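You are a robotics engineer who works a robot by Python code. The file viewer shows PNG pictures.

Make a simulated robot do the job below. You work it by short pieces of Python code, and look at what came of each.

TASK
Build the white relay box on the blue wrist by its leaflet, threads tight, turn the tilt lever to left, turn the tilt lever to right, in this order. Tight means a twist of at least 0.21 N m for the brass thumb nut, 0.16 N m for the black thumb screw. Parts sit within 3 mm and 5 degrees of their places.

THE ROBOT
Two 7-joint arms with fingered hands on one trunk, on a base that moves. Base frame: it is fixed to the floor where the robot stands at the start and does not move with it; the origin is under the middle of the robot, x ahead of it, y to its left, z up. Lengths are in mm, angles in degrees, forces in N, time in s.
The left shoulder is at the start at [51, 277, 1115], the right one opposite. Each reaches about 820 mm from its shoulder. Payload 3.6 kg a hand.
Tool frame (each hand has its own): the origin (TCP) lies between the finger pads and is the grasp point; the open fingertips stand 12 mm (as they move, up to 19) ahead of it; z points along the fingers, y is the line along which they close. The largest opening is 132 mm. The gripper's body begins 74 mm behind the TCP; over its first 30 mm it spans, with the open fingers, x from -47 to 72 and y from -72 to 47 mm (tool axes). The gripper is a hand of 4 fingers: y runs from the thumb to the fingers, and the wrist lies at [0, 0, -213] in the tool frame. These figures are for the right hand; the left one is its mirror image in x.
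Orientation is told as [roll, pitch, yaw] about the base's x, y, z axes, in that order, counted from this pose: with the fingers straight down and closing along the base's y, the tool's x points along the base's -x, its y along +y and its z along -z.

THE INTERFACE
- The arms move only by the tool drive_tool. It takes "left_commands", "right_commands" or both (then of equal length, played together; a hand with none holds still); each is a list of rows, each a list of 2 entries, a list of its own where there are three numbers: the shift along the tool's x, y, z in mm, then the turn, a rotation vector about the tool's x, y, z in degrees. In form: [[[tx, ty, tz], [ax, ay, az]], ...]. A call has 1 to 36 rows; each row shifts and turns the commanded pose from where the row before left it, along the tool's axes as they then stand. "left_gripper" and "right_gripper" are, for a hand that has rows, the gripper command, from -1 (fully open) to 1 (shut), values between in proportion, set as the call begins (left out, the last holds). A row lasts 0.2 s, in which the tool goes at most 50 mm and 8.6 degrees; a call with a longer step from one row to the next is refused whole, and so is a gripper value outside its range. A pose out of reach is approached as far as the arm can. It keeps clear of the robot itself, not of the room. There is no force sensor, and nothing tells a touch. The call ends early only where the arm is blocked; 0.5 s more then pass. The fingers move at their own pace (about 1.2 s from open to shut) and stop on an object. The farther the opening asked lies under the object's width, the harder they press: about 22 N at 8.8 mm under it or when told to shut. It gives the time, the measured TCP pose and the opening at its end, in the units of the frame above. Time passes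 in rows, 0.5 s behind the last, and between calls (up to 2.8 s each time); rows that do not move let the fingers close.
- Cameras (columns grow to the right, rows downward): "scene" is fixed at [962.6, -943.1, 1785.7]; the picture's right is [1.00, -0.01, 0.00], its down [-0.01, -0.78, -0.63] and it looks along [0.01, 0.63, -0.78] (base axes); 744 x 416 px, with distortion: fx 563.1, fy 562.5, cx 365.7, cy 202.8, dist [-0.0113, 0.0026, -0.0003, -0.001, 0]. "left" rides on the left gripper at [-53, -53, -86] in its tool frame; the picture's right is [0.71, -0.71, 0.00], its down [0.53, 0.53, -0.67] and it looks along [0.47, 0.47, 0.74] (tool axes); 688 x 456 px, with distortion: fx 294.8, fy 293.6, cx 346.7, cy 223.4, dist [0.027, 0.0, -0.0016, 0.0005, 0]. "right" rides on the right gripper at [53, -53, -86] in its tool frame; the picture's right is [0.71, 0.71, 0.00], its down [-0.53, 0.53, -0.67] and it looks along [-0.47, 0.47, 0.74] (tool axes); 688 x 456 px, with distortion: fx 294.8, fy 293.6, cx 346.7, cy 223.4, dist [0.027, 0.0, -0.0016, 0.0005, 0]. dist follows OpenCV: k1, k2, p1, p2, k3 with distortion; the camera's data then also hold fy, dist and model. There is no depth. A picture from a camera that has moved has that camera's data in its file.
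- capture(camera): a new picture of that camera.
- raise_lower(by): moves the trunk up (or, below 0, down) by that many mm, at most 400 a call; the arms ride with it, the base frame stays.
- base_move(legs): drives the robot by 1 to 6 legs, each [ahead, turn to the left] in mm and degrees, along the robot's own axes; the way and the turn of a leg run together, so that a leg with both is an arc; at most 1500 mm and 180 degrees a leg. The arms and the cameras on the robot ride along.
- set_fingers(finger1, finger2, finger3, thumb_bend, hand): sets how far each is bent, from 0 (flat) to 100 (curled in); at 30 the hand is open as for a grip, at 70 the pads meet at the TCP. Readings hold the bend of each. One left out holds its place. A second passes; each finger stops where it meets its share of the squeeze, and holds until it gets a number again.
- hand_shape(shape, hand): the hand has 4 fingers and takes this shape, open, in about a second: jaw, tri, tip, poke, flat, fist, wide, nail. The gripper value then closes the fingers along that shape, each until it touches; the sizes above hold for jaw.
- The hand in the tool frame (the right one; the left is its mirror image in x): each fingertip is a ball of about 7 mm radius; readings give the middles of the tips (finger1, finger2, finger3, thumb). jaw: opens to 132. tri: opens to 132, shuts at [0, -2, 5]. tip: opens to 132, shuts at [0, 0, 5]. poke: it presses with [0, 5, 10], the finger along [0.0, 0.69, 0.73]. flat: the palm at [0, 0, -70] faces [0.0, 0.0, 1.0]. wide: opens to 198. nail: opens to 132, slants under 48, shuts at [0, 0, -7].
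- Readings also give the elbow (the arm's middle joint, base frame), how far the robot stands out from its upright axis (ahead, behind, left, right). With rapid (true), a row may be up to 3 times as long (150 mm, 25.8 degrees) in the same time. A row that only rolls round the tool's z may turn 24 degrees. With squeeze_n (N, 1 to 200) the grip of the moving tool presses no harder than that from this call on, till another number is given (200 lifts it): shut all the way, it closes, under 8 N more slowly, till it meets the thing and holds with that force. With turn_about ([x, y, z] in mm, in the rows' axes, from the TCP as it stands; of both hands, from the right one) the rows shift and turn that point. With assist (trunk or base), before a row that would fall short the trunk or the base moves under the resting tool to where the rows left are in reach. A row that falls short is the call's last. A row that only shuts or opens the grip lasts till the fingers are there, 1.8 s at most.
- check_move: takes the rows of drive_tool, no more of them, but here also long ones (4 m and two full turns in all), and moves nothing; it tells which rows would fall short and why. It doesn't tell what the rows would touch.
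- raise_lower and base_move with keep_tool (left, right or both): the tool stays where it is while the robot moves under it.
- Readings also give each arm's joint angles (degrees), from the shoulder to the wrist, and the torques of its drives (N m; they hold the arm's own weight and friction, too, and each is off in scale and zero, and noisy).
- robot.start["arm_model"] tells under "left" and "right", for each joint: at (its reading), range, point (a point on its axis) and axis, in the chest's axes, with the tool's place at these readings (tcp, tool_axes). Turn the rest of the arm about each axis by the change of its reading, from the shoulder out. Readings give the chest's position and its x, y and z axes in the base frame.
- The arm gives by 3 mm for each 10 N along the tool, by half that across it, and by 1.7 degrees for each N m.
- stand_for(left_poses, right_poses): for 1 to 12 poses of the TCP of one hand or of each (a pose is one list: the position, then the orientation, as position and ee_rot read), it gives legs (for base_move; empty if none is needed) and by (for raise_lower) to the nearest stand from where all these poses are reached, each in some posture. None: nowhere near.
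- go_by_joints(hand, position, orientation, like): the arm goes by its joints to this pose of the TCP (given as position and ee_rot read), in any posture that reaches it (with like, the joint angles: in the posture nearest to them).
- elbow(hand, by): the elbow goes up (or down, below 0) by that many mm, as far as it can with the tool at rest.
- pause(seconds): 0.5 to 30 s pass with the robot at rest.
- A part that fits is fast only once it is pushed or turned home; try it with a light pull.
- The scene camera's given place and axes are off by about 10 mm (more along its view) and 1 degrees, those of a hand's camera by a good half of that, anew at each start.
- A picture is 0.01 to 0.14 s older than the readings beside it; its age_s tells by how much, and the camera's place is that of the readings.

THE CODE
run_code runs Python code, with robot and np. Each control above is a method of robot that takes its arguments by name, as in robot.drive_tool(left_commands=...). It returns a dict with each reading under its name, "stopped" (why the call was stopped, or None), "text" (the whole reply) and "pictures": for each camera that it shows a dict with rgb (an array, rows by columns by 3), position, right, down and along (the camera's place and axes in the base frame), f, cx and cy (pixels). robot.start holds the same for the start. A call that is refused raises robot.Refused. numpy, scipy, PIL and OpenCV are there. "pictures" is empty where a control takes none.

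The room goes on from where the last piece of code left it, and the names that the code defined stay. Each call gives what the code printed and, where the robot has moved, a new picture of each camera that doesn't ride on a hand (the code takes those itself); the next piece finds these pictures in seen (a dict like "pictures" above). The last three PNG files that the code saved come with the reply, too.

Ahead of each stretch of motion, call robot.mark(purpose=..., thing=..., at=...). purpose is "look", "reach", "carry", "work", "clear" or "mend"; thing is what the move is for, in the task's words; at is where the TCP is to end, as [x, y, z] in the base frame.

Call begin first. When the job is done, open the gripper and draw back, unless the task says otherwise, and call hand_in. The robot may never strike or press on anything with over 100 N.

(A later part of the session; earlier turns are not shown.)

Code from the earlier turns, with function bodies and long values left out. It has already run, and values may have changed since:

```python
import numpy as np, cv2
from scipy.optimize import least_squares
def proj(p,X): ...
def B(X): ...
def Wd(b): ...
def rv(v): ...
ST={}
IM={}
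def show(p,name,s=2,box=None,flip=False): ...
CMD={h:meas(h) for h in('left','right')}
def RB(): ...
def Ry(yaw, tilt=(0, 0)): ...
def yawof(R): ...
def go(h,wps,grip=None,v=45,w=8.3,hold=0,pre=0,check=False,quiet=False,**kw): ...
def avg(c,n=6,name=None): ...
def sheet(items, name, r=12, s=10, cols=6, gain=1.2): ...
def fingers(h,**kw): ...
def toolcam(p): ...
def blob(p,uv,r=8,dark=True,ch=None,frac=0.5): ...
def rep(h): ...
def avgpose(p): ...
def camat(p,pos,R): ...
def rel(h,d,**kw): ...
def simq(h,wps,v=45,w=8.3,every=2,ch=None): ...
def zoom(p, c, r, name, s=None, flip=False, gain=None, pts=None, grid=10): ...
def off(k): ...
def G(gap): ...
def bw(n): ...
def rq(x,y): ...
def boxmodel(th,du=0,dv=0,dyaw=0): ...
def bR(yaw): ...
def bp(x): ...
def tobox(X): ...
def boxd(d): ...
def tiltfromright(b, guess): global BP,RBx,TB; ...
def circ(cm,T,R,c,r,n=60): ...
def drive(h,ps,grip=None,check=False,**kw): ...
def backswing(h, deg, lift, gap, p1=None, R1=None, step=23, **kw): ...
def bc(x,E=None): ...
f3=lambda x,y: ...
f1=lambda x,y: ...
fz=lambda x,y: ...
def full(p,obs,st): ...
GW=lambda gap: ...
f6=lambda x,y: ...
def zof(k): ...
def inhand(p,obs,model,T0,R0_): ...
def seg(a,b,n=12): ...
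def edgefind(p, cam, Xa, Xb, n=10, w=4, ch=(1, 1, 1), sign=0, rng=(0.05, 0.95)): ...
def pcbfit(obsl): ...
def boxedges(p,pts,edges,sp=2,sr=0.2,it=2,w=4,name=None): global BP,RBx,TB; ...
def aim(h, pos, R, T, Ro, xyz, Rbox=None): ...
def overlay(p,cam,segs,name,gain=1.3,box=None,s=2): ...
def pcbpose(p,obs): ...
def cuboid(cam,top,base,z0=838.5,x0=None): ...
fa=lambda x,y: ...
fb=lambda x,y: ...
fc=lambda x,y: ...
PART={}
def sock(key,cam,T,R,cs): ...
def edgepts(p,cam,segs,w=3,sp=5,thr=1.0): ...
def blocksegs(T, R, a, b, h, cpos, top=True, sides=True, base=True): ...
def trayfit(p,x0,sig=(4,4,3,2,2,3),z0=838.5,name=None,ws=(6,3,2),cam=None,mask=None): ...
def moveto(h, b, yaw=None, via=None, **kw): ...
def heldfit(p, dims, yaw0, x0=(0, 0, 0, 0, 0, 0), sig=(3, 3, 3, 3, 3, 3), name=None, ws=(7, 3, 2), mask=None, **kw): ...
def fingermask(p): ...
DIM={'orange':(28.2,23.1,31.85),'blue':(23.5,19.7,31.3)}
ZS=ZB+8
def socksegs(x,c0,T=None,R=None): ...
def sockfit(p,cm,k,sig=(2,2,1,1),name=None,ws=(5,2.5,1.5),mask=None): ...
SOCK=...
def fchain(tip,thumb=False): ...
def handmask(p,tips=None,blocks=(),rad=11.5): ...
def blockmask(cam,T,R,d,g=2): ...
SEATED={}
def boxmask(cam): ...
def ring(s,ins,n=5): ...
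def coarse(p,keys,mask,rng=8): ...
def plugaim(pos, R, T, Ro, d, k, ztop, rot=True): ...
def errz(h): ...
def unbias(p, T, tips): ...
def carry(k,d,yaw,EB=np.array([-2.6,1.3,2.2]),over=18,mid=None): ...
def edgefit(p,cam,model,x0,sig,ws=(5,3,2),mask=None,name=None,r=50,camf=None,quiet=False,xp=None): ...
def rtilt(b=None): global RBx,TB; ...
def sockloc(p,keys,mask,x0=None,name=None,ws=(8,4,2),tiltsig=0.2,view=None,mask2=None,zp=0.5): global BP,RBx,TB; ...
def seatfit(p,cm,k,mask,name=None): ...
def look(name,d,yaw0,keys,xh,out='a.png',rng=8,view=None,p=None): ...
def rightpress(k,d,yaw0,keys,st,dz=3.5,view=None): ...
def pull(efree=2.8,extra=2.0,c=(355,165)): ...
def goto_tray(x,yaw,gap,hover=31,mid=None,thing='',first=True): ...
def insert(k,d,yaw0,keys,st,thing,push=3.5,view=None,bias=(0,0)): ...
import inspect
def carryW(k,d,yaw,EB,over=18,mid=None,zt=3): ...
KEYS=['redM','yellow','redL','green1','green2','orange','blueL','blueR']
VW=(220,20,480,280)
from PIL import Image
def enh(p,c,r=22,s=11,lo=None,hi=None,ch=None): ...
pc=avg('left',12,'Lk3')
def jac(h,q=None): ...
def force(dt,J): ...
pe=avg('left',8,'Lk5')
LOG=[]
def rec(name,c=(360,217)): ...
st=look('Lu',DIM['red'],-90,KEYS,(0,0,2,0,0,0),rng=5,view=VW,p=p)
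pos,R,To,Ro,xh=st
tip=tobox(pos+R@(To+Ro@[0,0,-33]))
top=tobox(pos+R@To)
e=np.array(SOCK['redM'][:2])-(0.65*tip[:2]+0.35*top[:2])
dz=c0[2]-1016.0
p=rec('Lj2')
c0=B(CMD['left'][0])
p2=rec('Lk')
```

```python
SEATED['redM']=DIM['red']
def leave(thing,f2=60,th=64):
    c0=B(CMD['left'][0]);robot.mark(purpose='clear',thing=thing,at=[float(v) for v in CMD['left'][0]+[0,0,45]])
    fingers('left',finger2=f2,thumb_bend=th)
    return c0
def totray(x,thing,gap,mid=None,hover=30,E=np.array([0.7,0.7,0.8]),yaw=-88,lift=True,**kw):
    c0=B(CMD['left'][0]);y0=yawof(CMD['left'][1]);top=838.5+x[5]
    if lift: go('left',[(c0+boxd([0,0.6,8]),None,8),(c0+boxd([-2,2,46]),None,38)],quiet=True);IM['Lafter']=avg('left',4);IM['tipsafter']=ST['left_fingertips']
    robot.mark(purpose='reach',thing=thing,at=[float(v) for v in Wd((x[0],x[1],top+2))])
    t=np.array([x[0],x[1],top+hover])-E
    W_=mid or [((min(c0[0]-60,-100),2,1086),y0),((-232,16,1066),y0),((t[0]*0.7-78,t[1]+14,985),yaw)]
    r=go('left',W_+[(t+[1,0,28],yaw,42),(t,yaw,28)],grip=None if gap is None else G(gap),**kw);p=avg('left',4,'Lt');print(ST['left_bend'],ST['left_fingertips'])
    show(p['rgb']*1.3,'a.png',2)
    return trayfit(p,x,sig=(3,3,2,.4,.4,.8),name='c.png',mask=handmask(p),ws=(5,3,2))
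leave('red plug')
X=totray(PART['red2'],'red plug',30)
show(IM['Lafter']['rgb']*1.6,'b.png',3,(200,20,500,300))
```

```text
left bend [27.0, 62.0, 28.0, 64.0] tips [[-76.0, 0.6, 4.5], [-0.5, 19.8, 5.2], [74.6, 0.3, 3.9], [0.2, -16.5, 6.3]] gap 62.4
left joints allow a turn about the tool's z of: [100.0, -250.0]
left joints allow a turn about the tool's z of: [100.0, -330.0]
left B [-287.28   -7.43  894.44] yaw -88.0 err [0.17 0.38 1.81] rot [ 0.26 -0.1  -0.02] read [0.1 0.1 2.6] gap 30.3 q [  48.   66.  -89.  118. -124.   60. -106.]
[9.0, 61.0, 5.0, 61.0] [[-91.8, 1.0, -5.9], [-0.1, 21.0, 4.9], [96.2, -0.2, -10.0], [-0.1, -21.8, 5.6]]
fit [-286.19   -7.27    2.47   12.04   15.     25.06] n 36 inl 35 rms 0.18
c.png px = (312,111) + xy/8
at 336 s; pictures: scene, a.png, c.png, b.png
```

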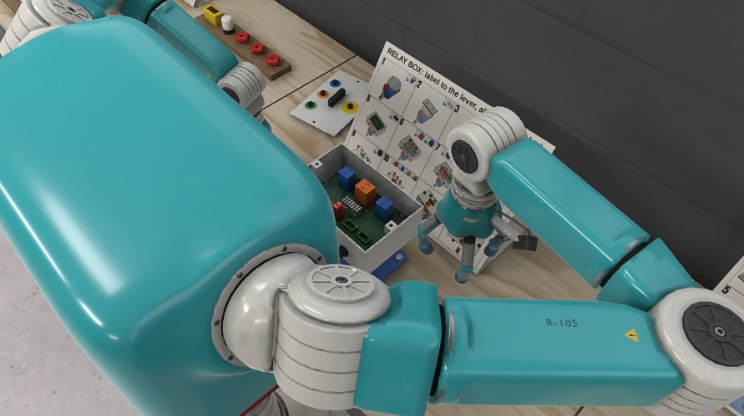

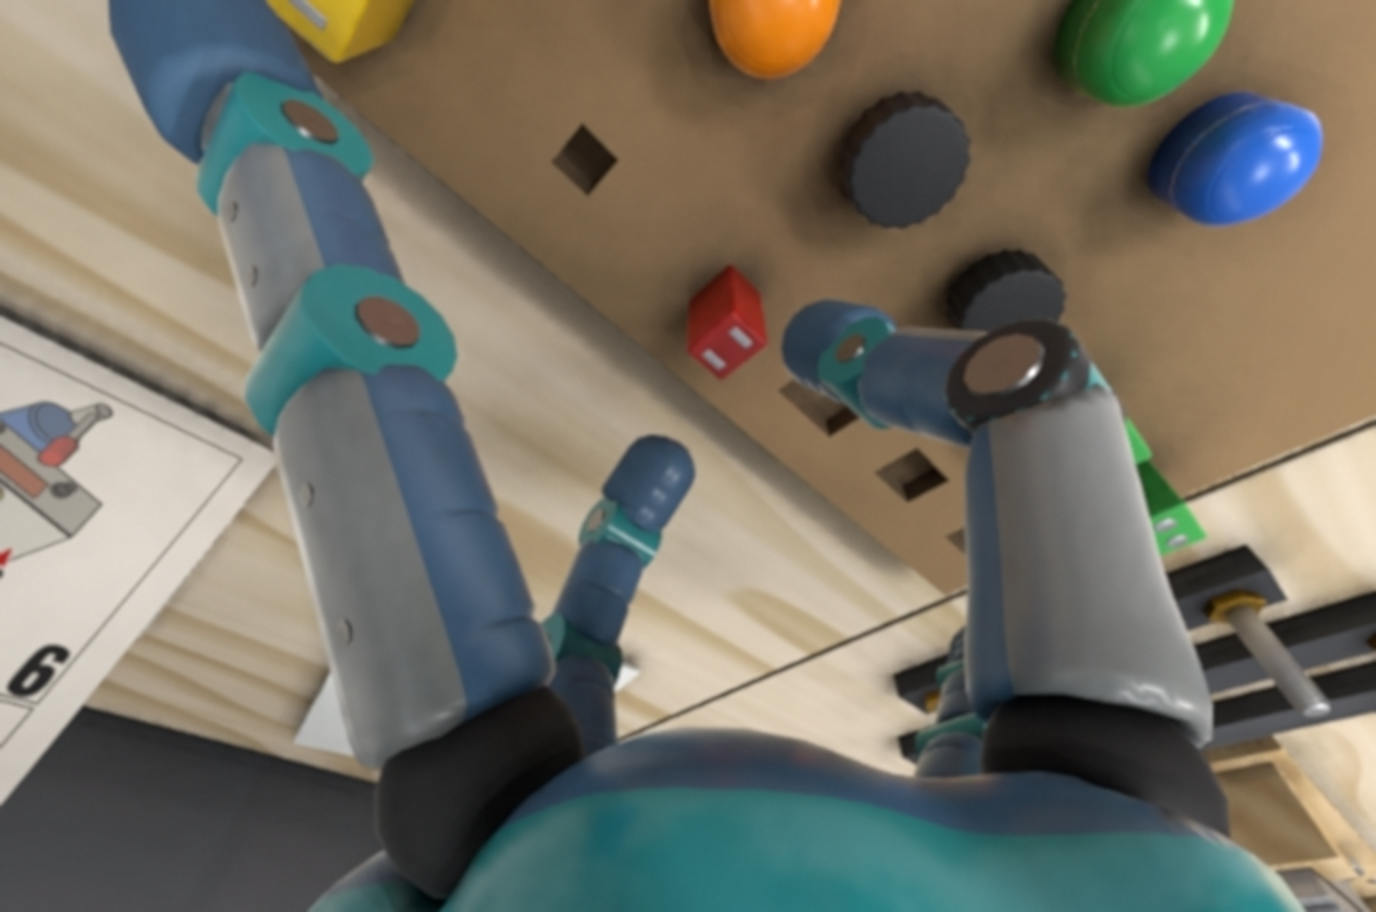

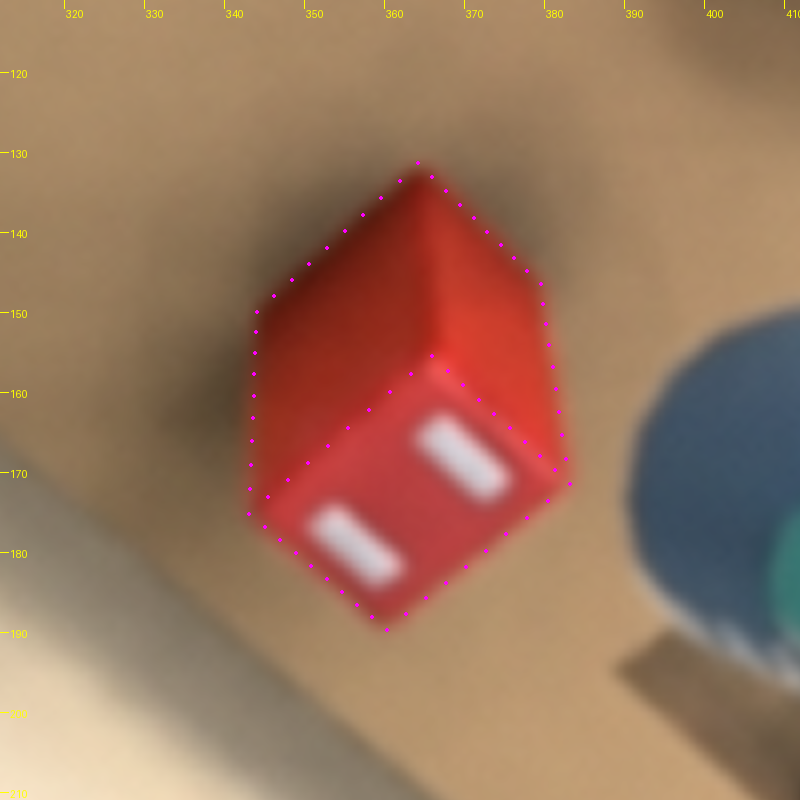

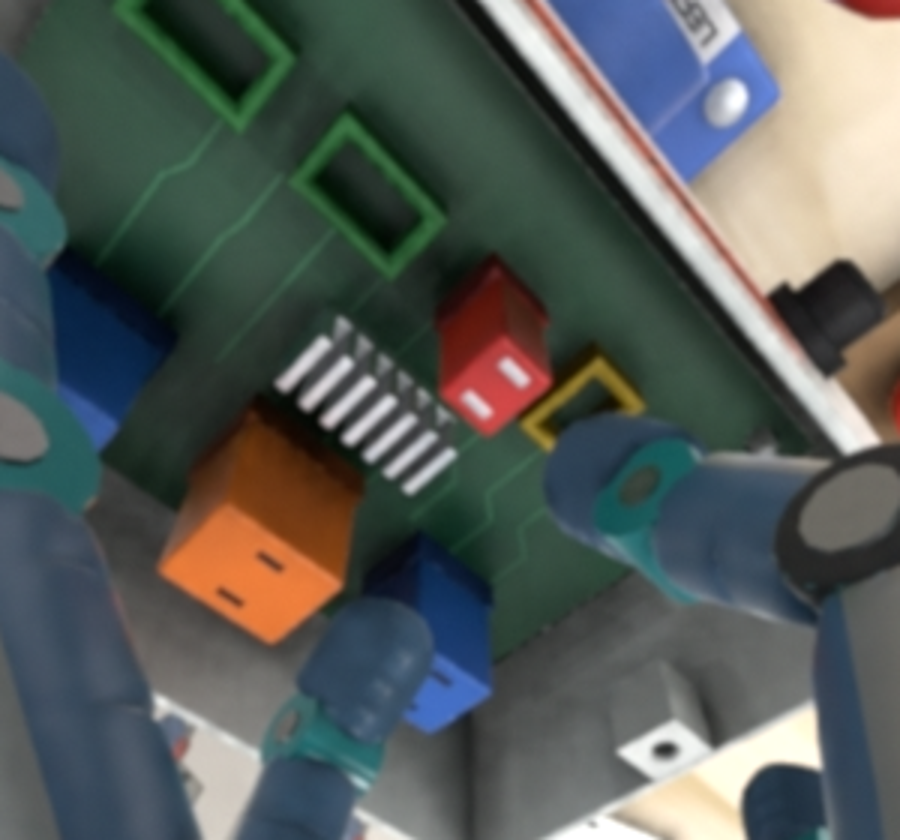

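```python
def pinch(X,z,bend,d,yaw=-87.8,dzerr=0.5):
    r=moveto('left',(X[0]-0.3,X[1],z-dzerr),yaw,v=16)
    fingers('left',finger1=0,finger3=0,finger2=bend,thumb_bend=bend)
    rep('left');p=avg('left',4,'Lg')
    T,Ro,xh=heldfit(p,d,-90,x0=(0,0,2,0,0,0),mask=handmask(p,rad=10),name='b.png');print(unbias(p,T,ST['left_fingertips']))
    show(p['rgb']*1.3,'a.png',2);return xh
xh=pinch(X,866.5,68.5,DIM['red'])
```

```text
left joints allow a turn about the tool's z of: [110.0, -330.0]
left B [-285.69   -6.92  866.06] yaw -88.0 err [0.97 0.73 1.87] rot [ 0.46 -0.22 -0.22] read [0.  1.1 1.8] gap 30.3 q [  46.   62.  -90.  113. -127.   58. -107.]
left bend [7.0, 64.0, 0.0, 68.0] tips [[-94.8, 0.5, -7.8], [-0.3, 16.1, 6.2], [98.4, -0.7, -11.0], [-0.8, -10.3, 5.8]] gap 80.8
left B [-286.1    -7.23  866.44] yaw -88.0 err [0.56 0.41 2.25] rot [ 0.48 -0.15 -0.21] read [-0.4  0.8  2.2] gap 80.8 q [  46.   62.  -90.  113. -127.   58. -107.]
fit [-1.19  3.06  1.51  3.78  1.4   0.63] n 27 inl 26 rms 0.34
b.png px = (299,139) + xy/6
(array([-0.52,  3.65,  2.56]), np.float64(1.0113434830800947))
at 338 s; pictures: scene, b.png, a.png
```

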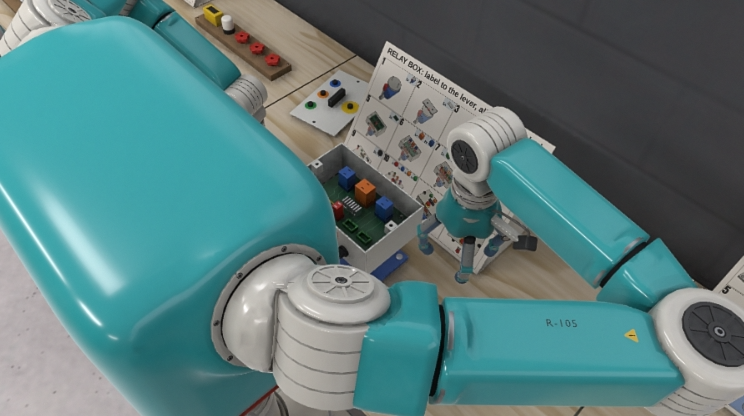

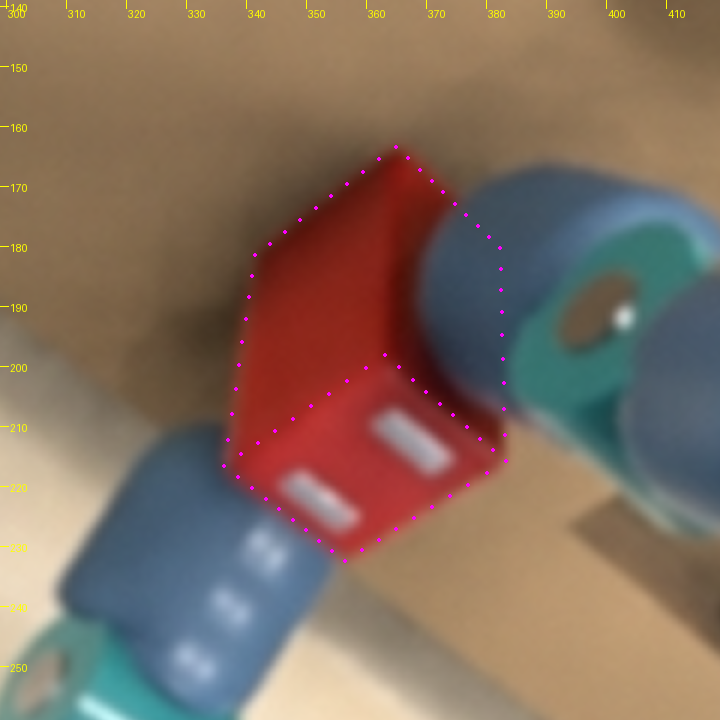

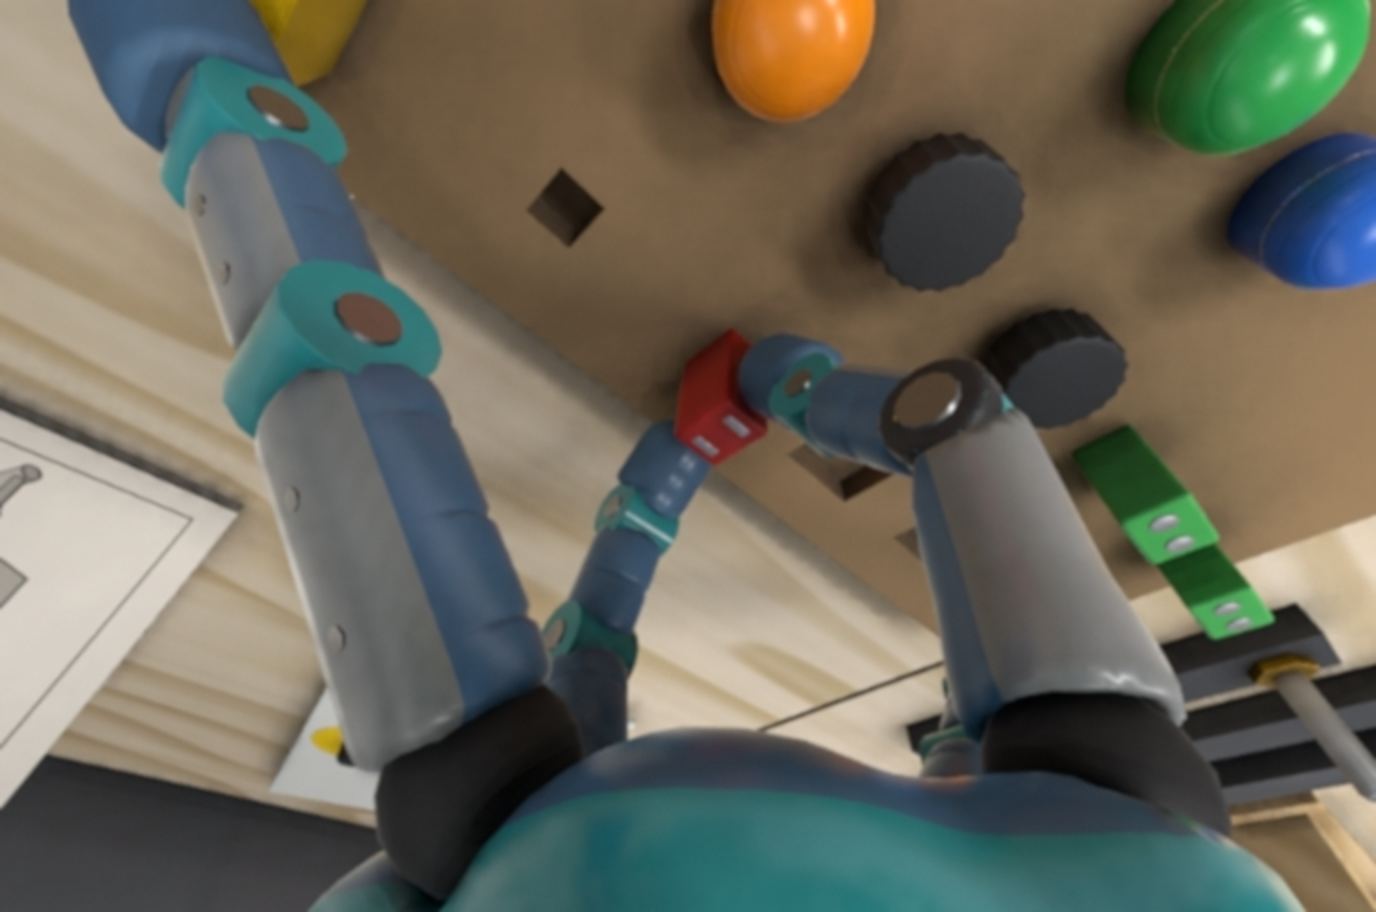

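```python
fingers('left',thumb_bend=65.3,finger2=69)
p=avg('left',4,'Lg')
T,Ro,xh=heldfit(p,DIM['red'],-90,x0=(0,1,2,0,0,0),mask=handmask(p,rad=10),name='b.png');print(unbias(p,T,ST['left_fingertips']))
```

```text
left bend [6.0, 67.0, 0.0, 66.0] tips [[-94.8, 0.5, -7.8], [-0.3, 9.8, 6.8], [98.3, -0.2, -11.9], [-0.1, -15.4, 6.1]] gap 82.0
fit [-0.01 -0.69  2.29  0.63  0.15 -1.5 ] n 27 inl 26 rms 0.28
b.png px = (308,133) + xy/6
(array([-1.69, -2.05, -0.3 ]), np.float64(0.9720326721068608))
at 339 s; pictures: scene, b.png
```

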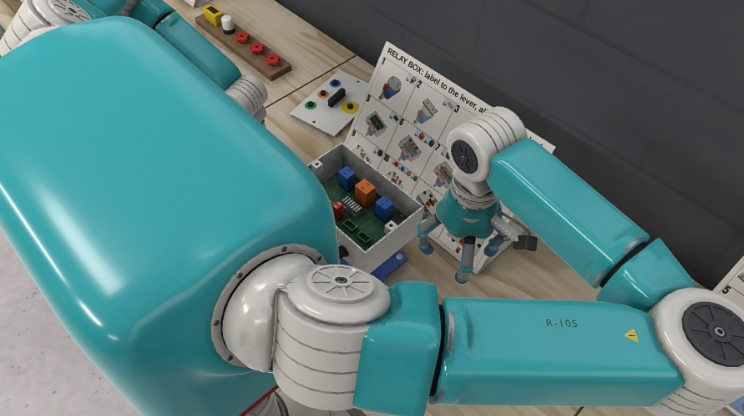

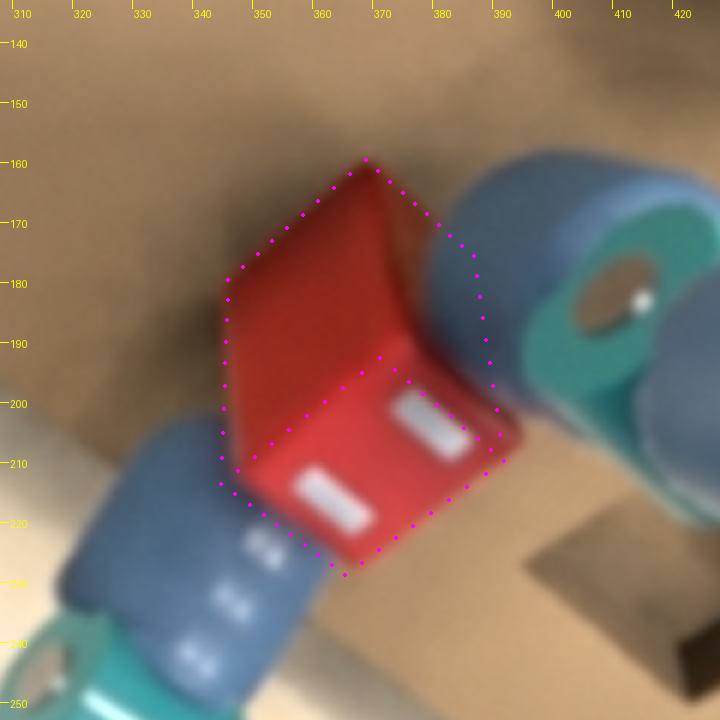

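```python
def heldbest(p,d,yaw0,x0,name='b.png',sig=(3,3,3,3,3,3)):
    # try several starts and keep the fit with the most edge support
    import io,contextlib
    tips=np.array(ST['left_fingertips']);yc=(tips[1][1]+tips[3][1])/2+0.75;mk=handmask(p,rad=10);best=None
    tc=toolcam(p);R00=Ry(yaw0).T@RB();c0=np.array(tc['position'])
    for dx in(-1,1):
      for dy in(-1,0.5):
        for ax in(-2.5,0,2.5):
            s=np.array([x0[0]+dx,yc+dy,x0[2],x0[3]+ax,x0[4],x0[5]])
            with contextlib.redirect_stdout(io.StringIO()): T,Ro,x=heldfit(p,d,yaw0,x0=s,sig=sig,ws=(4,2.5,1.5),mask=mk)
            S=blocksegs(T,Ro,*d,c0);E=[e for e in edgepts(p,tc,S,1.5) if not mk[int(e[2][1]+.5),int(e[2][0]+.5)]]
            sc=sum(e[4]*np.exp(-((proj(tc,S[e[0]][0]*(1-e[1])+S[e[0]][1]*e[1])[0]-e[2])@e[3])**2/0.5) for e in E)
            if best is None or sc>best[0]:best=(sc,x)
    print('best',round(best[0],1),best[1].round(2));return best[1]
xh=heldbest(p,DIM['red'],-90,(0,-2,2,0,0,0))
T,Ro,xh=heldfit(p,DIM['red'],-90,x0=xh,ws=(2,1.5),mask=handmask(p,rad=10),name='b.png')
robot.mark(purpose='carry',thing='red plug',at=[float(v) for v in bw([*SOCK['redL'][:2],ZS+25+3])])
W_=carryW('redL',DIM['red'],-90,np.array([0.3,-2.0,2.0]),mid=[((-284,6,970),-88,40),((-240,14,1062),-88)])
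W_=W_[:3]+[((-165,6,1093),bR(-90)),((-95,-8,1092),bR(-90))]+W_[-2:]
simq('left',W_,every=3)
```

```text
best 21.3 [-0.02 -0.71  2.26  0.77  0.14 -1.6 ]
fit [-0.07 -0.74  2.2   0.7   0.19 -1.98] n 26 inl 26 rms 0.25
b.png px = (307,132) + xy/6
1 [-287.   -8.  872.] [  46.   63.  -90.  113. -125.   59. -107.] 0.1 [-503. -108. 1249.] 325
4 [-285.    1.  940.] [  53.   69.  -87.  122. -118.   64. -107.] 0.0 [-515. -107. 1291.] 325
7 [-255.   11. 1031.] [  63.   71.  -81.  130. -106.   74. -104.] 0.0 [-510.  -91. 1334.] 345
10 [-165.    6. 1093.] [ 74.  57. -77. 132. -97.  83. -89.] 0.0 [-450.  -28. 1344.] 384
13 [ -82.  -13. 1080.] [  76.   40.  -79.  127. -100.   85.  -76.] 0.0 [-369.   17. 1321.] 369
16 [ -63.  -17. 1041.] [  73.   35.  -83.  123. -106.   84.  -75.] 0.3 [-348.   20. 1294.] 348
at 339 s; pictures: b.png
```

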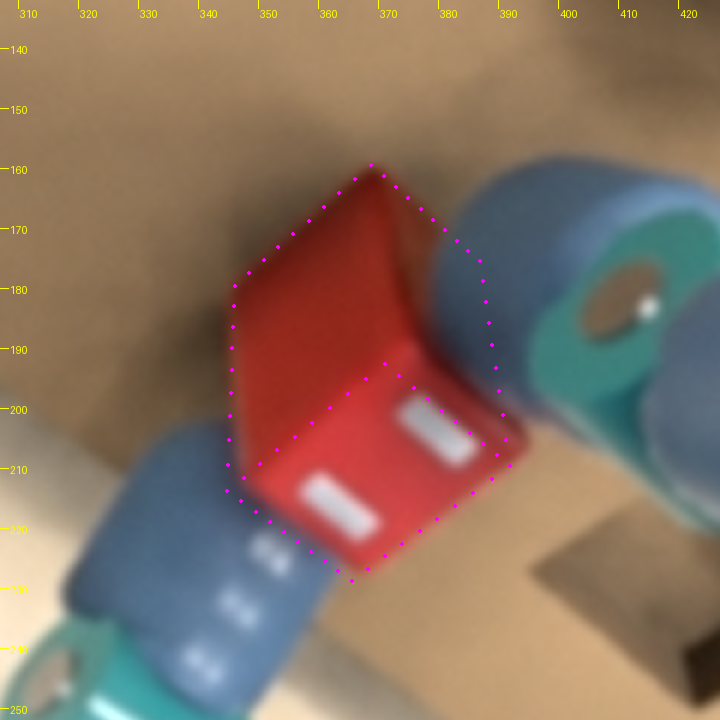

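```python
def marks(p,poly,grow=5):
    a=np.asarray(p['rgb'],np.float32);m=np.zeros(a.shape[:2],np.uint8);c=poly.mean(0)
    cv2.fillConvexPoly(m,(c+(poly-c)*(1+grow/20)).round().astype(np.int32),1)
    sat=a.min(2)/(a.max(2)+1);v=a.min(2)*(sat>0.55)*m
    thr=0.62*v.max();n,lab,stt,cen=cv2.connectedComponentsWithStats((v>thr).astype(np.uint8))
    idx=sorted(range(1,n),key=lambda i:np.linalg.norm(cen[i]-c)-0.15*min(stt[i,4],50))[:2];out=[]
    for i in idx:
        mm=cv2.dilate((lab==i).astype(np.uint8),np.ones((3,3),np.uint8))>0;ys,xs=np.nonzero(mm);w=(a.min(2)[ys,xs]-0.45*a.min(2)[ys,xs].max()).clip(0);out.append([(xs*w).sum()/w.sum(),(ys*w).sum()/w.sum()])
    return np.array(out),cv2.dilate(np.isin(lab,idx).astype(np.uint8),np.ones((5,5),np.uint8))>0
def toppoly(cam,T,R,d): return proj(cam,np.array([T+R@[sx*d[0]/2,sy*d[1]/2,0] for sx,sy in((1,1),(1,-1),(-1,-1),(-1,1))]))
def calmarks(p,X):
    cam=camat(p,*avgpose(p));T=Wd((X[0],X[1],838.5+X[5]));R=RB()@rv([0,0,np.radians(X[2])]);U,_=marks(p,toppoly(cam,T,R,X[3:]),grow=0)
    M=np.array([least_squares(lambda m:proj(cam,T+R@[m[0],m[1],0])[0]-u,[0.,0.]).x for u in U]);print('marks',U.round(1),M.round(2));return M
MK={};MK['red']=calmarks(IM['Lt'],X)
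```

```text
marks [[370.  168.2]
 [356.6 179.2]] [[-0.25 -4.29]
 [-0.21  4.5 ]]
at 339 s; pictures: none, as the robot has not moved
```

```python
heldfit_old=heldfit
CURM=[MK['red']]
def heldfit(p,dims,yaw0,x0=(0,0,0,0,0,0),sig=(3,3,3,3,3,3),name=None,ws=(7,3,2),mask=None,**kw):
    M=CURM[0]
    if M is None: return heldfit_old(p,dims,yaw0,x0,sig,name,ws,mask,**kw)
    tc=toolcam(p);R00=Ry(yaw0).T@RB();c0=np.array(tc['position']);x=np.array(x0,float);xp=np.array([0,0,2,0,0,0.]);sg=np.array([4,4,3,4,4,4.])
    pose=lambda x:(np.array(x[:3]),rv(np.radians(x[3:]))@R00)
    U,mm=marks(p,toppoly(tc,*pose(x),dims),grow=4)
    def pm(x): T,R=pose(x);return proj(tc,np.array([T+R@[m[0],m[1],0] for m in M]))
    if np.linalg.norm(pm(x)-U)>np.linalg.norm(pm(x)-U[::-1]):U=U[::-1]
    x=least_squares(lambda y:np.r_[(pm(y)-U).ravel()/0.3,(y-x)/[2,2,.5,1,1,2]],x).x
    for w in (3.5,2,1.5):
        E=[e for e in edgepts(p,tc,blocksegs(*pose(x),*dims,c0),w) if not (mask|mm)[int(e[2][1]+.5),int(e[2][0]+.5)]]
        si=np.array([e[0] for e in E]);tt=np.array([e[1] for e in E])[:,None];V=np.array([e[2] for e in E]);N=np.array([e[3] for e in E]);wt=np.array([e[4] for e in E])
        def res(x):
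            S=np.array(blocksegs(*pose(x),*dims,c0));return ((proj(tc,S[si,0]*(1-tt)+S[si,1]*tt)-V)*N).sum(1)
        def f(x):
            r_=res(x)/0.9;return np.r_[wt*np.sign(r_)*np.sqrt(np.log1p(r_**2/0.8)*0.8),(pm(x)-U).ravel()/0.35,(x-xp)/sg]
        x=least_squares(f,x).x
    r_=res(x);print('fit',x.round(2),'n',len(E),'inl',(abs(r_)<.8).sum(),'marks res',(pm(x)-U).ravel().round(2))
    if name: zoom(p,V.mean(0),60,name,s=6,pts=np.concatenate([proj(tc,seg(a,b,10)) for a,b in blocksegs(*pose(x),*dims,c0)]+[pm(x)]))
    return (*pose(x),x)
T,Ro,xh=heldfit(p,DIM['red'],-90,x0=(0,-1,2,0,0,0),mask=handmask(p,rad=10),name='b.png');print(unbias(p,T,ST['left_fingertips']))
```

```text
fit [ 0.3  -2.32  2.26 -3.52 -0.69  1.99] n 17 inl 16 marks res [-0.22 -0.07  0.07 -0.02]
b.png px = (304,128) + xy/6
(array([ 0.65, -2.05,  2.8 ]), np.float64(1.0057963918617685))
at 339 s; pictures: b.png
```

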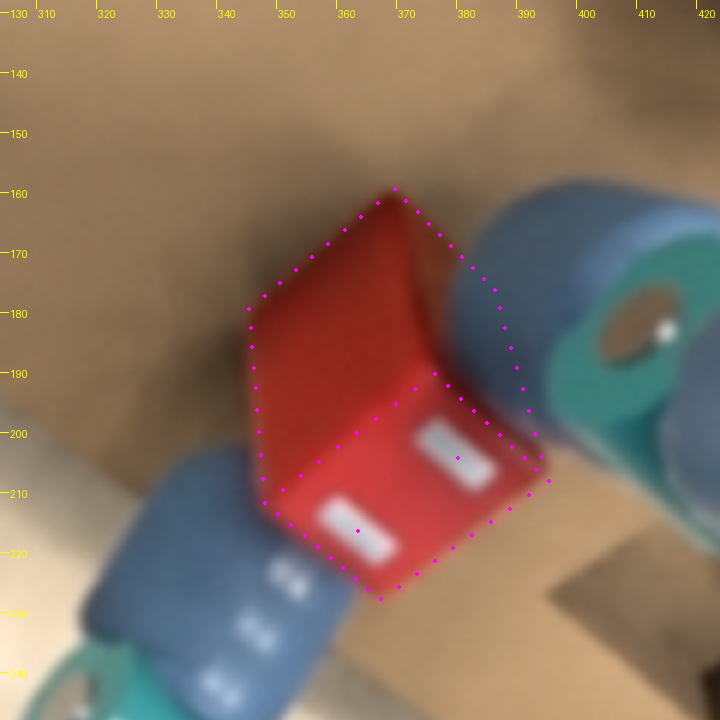

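```python
r=go('left',W_)
print(ST['left_bend'],ST['left_fingertips'])
rtilt();p=avg('left',4,'Lh');show(p['rgb']*1.5,'c.png',2)
st=look('Lh',DIM['red'],-90,KEYS,xh,p=p,view=(170,0,530,330))
```

```text
left joints allow a turn about the tool's z of: [100.0, -260.0]
left B [ -62.5   -17.12 1043.71] yaw -88.0 err [0.61 0.17 2.28] rot [ 0.25 -0.01  0.06] read [1.  0.1 2.3] gap 82.1 q [  74.   35.  -82.  124. -106.   84.  -74.]
[6.0, 67.0, 0.0, 66.0] [[-95.0, -0.2, -7.6], [-0.3, 9.8, 6.8], [98.3, -0.2, -11.9], [-0.5, -14.8, 6.4]]
right cam: tilt -0.14 match 0.98 res [-0.  0.]
fit [-1.6  -2.76  0.17 -0.35  1.   -0.78] n 21 inl 21 marks res [ 0.02 -0.13 -0.07  0.13]
b.png px = (304,131) + xy/6
held [-0.32 -1.75  2.15] scale 1.022
coarse [ 1.85 -1.41  0.02 -2.  ]
fit [-1.68 -1.06  0.09  0.11 -0.21  0.23  0.06] n 118 inl 118 rms 0.30
tilt -0.08 hand shift [-0.34 -1.96  0.09] hand in box [-63.03 -30.48   6.99]
plug tip in box [-63.23 -31.75 -28.16] top [-62.69 -32.21   4.83] (seated -14.4) axes [0.82 0.93 1.07]
at 343 s; pictures: scene, c.png, b.png, a.png
```

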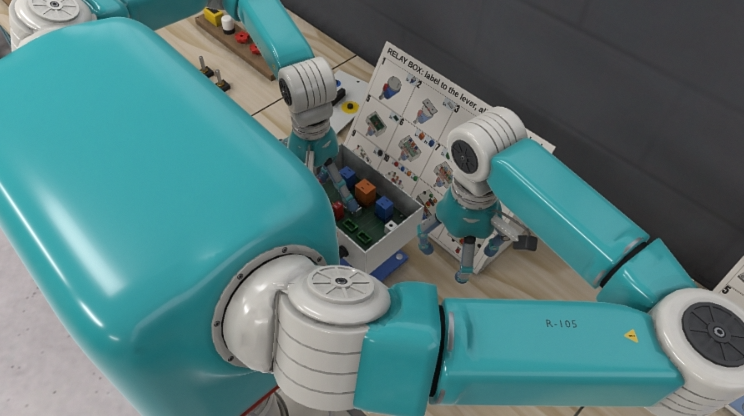

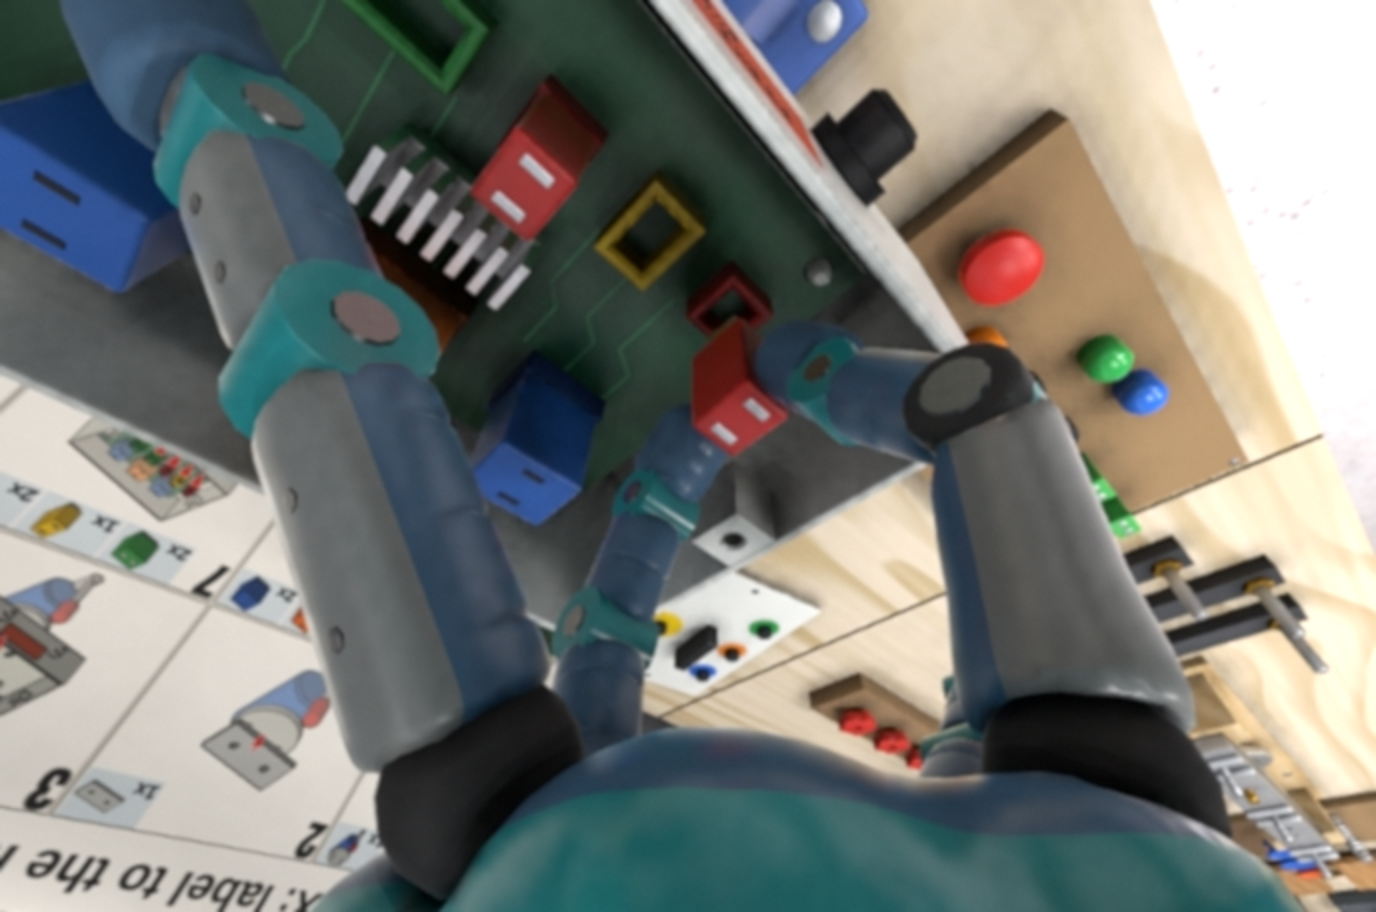

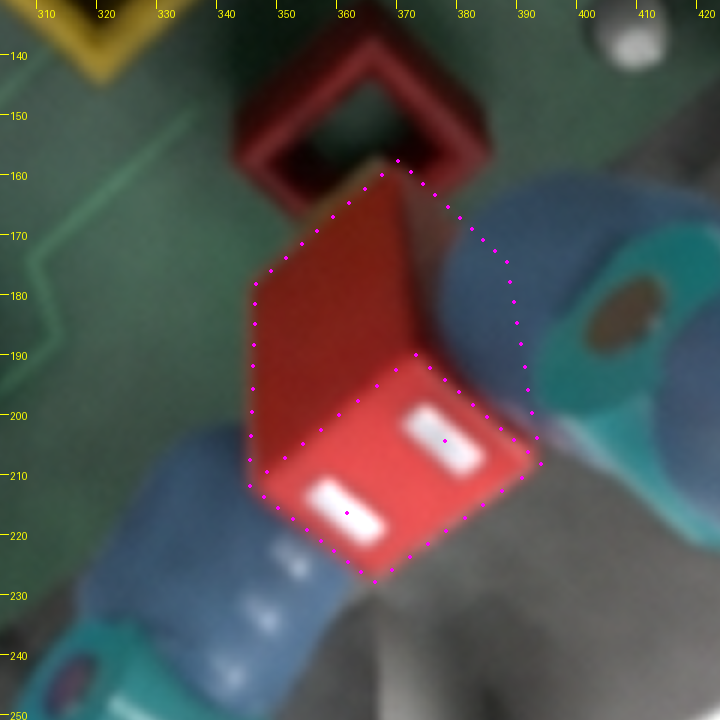

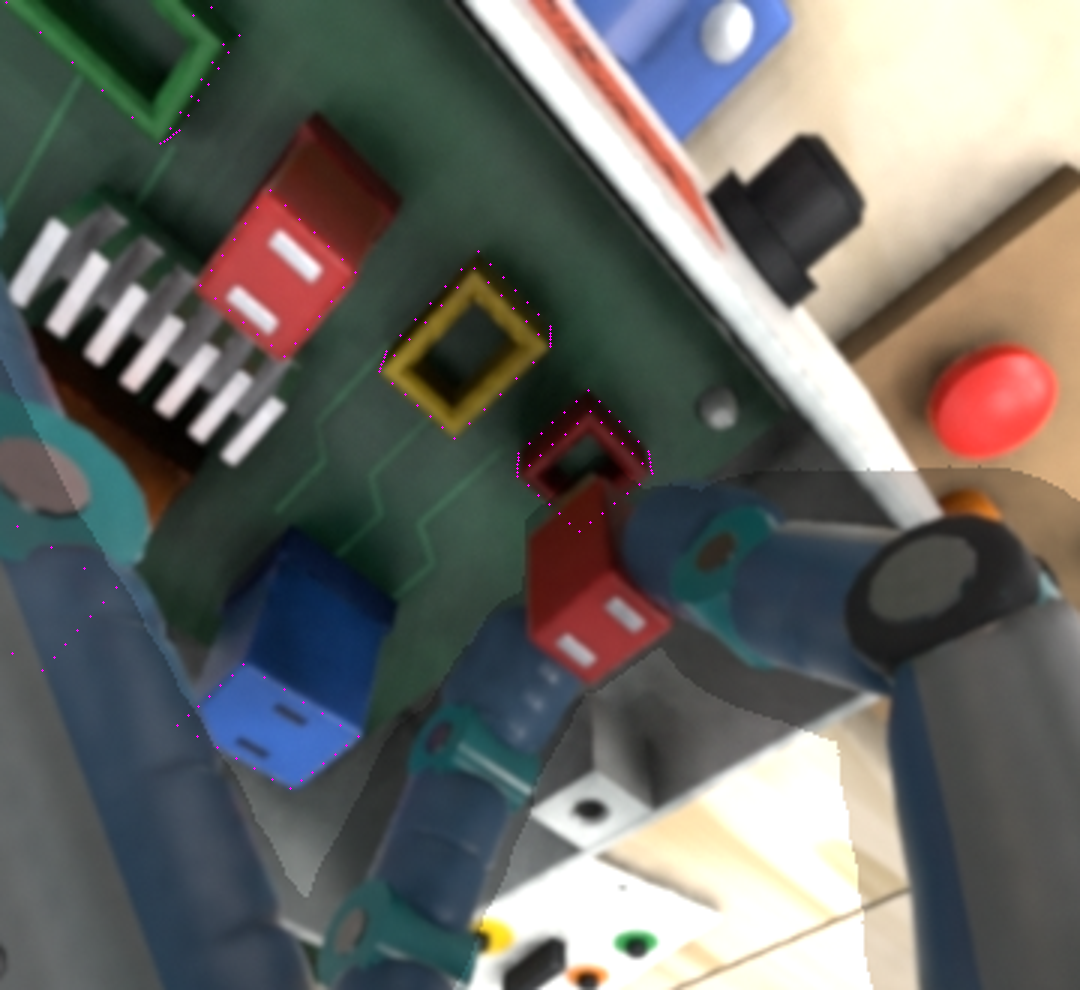

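```python
st=insert('redL',DIM['red'],-90,KEYS,st,'red plug',push=4.2,view=VW)
print(ST['left_fingertips'])
Image.fromarray(np.hstack([enh(IM[k],(364,165),r=26,s=9,lo=2,hi=10) for k in('Lj2','Lj')])).save('c.png')
```

```text
left joints allow a turn about the tool's z of: [100.0, -260.0]
left B [ -62.02  -15.04 1035.29] yaw -88.9 err [1.49 0.72 2.13] rot [0.21 0.28 0.21] read [1.3 0.7 1.9] gap 82.1 q [  73.   35.  -83.  123. -106.   82.  -77.]
right cam: tilt -0.11 match 0.98 res [ 0. -0.]
fit [-1.34 -2.56  0.59 -0.37  0.68 -0.73] n 21 inl 21 marks res [ 0.   -0.11 -0.09  0.04]
b.png px = (304,132) + xy/6
held [-0.31 -1.75  2.17] scale 1.017
coarse [ 1.9  -2.11  0.74 -0.  ]
fit [-2.35 -0.24  0.44  0.15 -0.31  0.3   0.07] n 115 inl 115 rms 0.31
tilt -0.03 hand shift [-1.4  -1.9   0.44] hand in box [-63.66 -28.33  -1.13]
plug tip in box [-63.27 -30.04 -36.29] top [-63.34 -30.09  -3.29] (seated -14.4) axes [ 0.09 -0.12  0.17]
offset [ 0.24 -0.64]
left joints allow a turn about the tool's z of: [100.0, -260.0]
left B [ -62.53  -15.58 1021.46] yaw -88.9 err [0.77 0.69 3.61] rot [0.22 0.23 0.24] read [1.6 0.6 4.7] gap 81.8 q [  72.   34.  -84.  122. -108.   82.  -77.]
torque change [-1.   -1.54 -2.12 -0.28 -0.22 -0.08  0.02]
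right cam: tilt -0.13 match 0.97 res [ 0.1 -0. ]
fit [ 5.27  2.32  0.31  1.07 -3.55  0.55] n 9 inl 7 marks res [-0.    0.17 -0.   -0.16]
b.png px = (306,148) + xy/6
held [-0.34 -2.1  -7.49] scale 0.914
coarse [ 1.83 -1.41  0.02 -0.  ]
fit [-1.76 -0.62  0.9   0.05 -0.36  0.03  0.1 ] n 110 inl 109 rms 0.37
tilt -0.03 hand shift [-0.72 -1.72  0.9 ] hand in box [-63.52 -28.69 -14.51]
plug tip in box [-60.75 -31.58 -39.9 ] top [-63.33 -30.75  -7.01] (seated -14.4) axes [-1.39 -4.49 -1.35]
[[-95.0, -0.2, -7.6], [0.1, 9.1, 6.2], [98.3, -0.2, -11.9], [-0.5, -14.8, 6.4]]
at 344 s; pictures: scene, b.png, a.png, c.png
```

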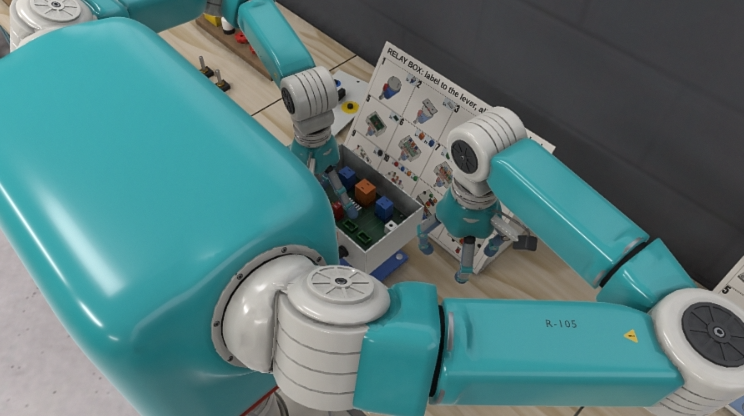

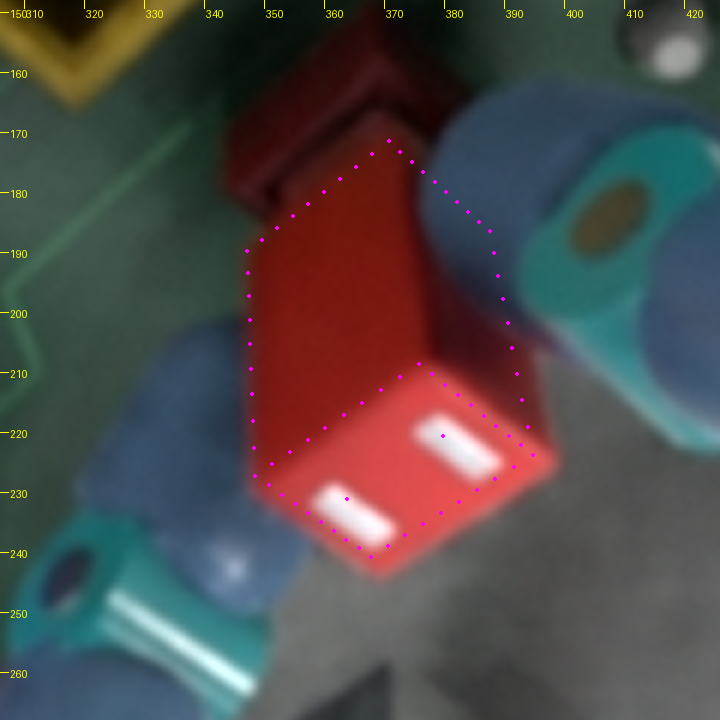

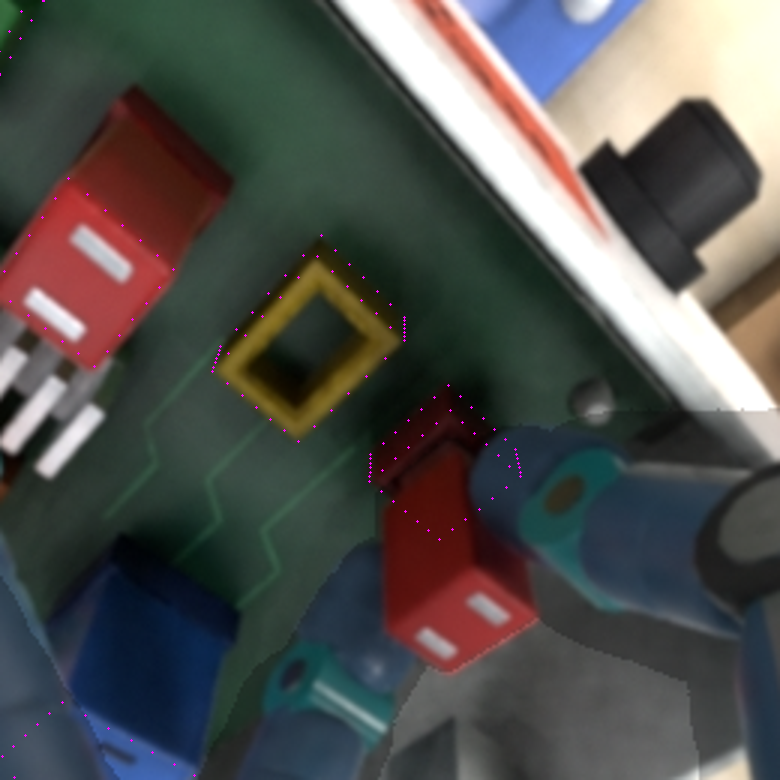

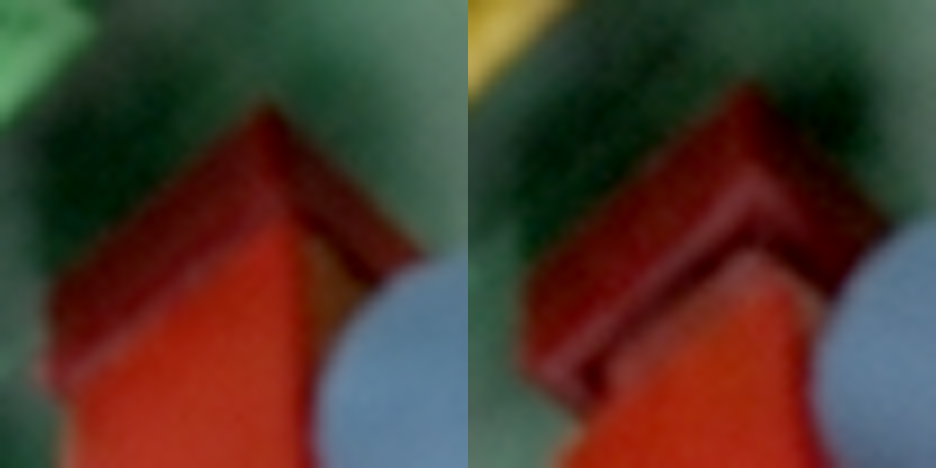

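```python
src=inspect.getsource(heldfit).replace("xp=np.array([0,0,2,0,0,0.])","xp=np.array([0,0,x0[2],0,0,0.])")
exec(src)
p=avg('left',8,'Lj')
st=look('Lj',DIM['red'],-90,KEYS,(-1.5,-2.5,-8.5,0,0,0),p=p,view=VW,rng=5)
print(force([-1.,-1.54,-2.12,-0.28,-0.22,-0.08,0.02],jac('left')))
b=avg('right',6);show(b['rgb']*1.5,'c.png',10,(300,255,410,345),flip=True)
```

```text
fit [-0.6  -3.13 -9.72  0.99 -1.79 -0.68] n 24 inl 24 marks res [ 0.16 -0.32 -0.15 -0.03]
b.png px = (316,154) + xy/6
held [ 0.74 -2.1  -7.91] scale 1.022
coarse [ 1.83 -2.13 -0.67  2.  ]
fit [-1.54 -0.68  0.79  0.   -0.36 -0.03  0.13] n 119 inl 116 rms 0.40
tilt 0.10 hand shift [-0.53 -1.6   0.79] hand in box [-63.63 -28.57 -14.76]
plug tip in box [-62.88 -31.39 -39.81] top [-64.55 -30.62  -6.86] (seated -14.4) axes [-1.34 -2.91 -0.19]
[ 1.48 -0.06 -6.69]
at 344 s; pictures: b.png, a.png, c.png
```

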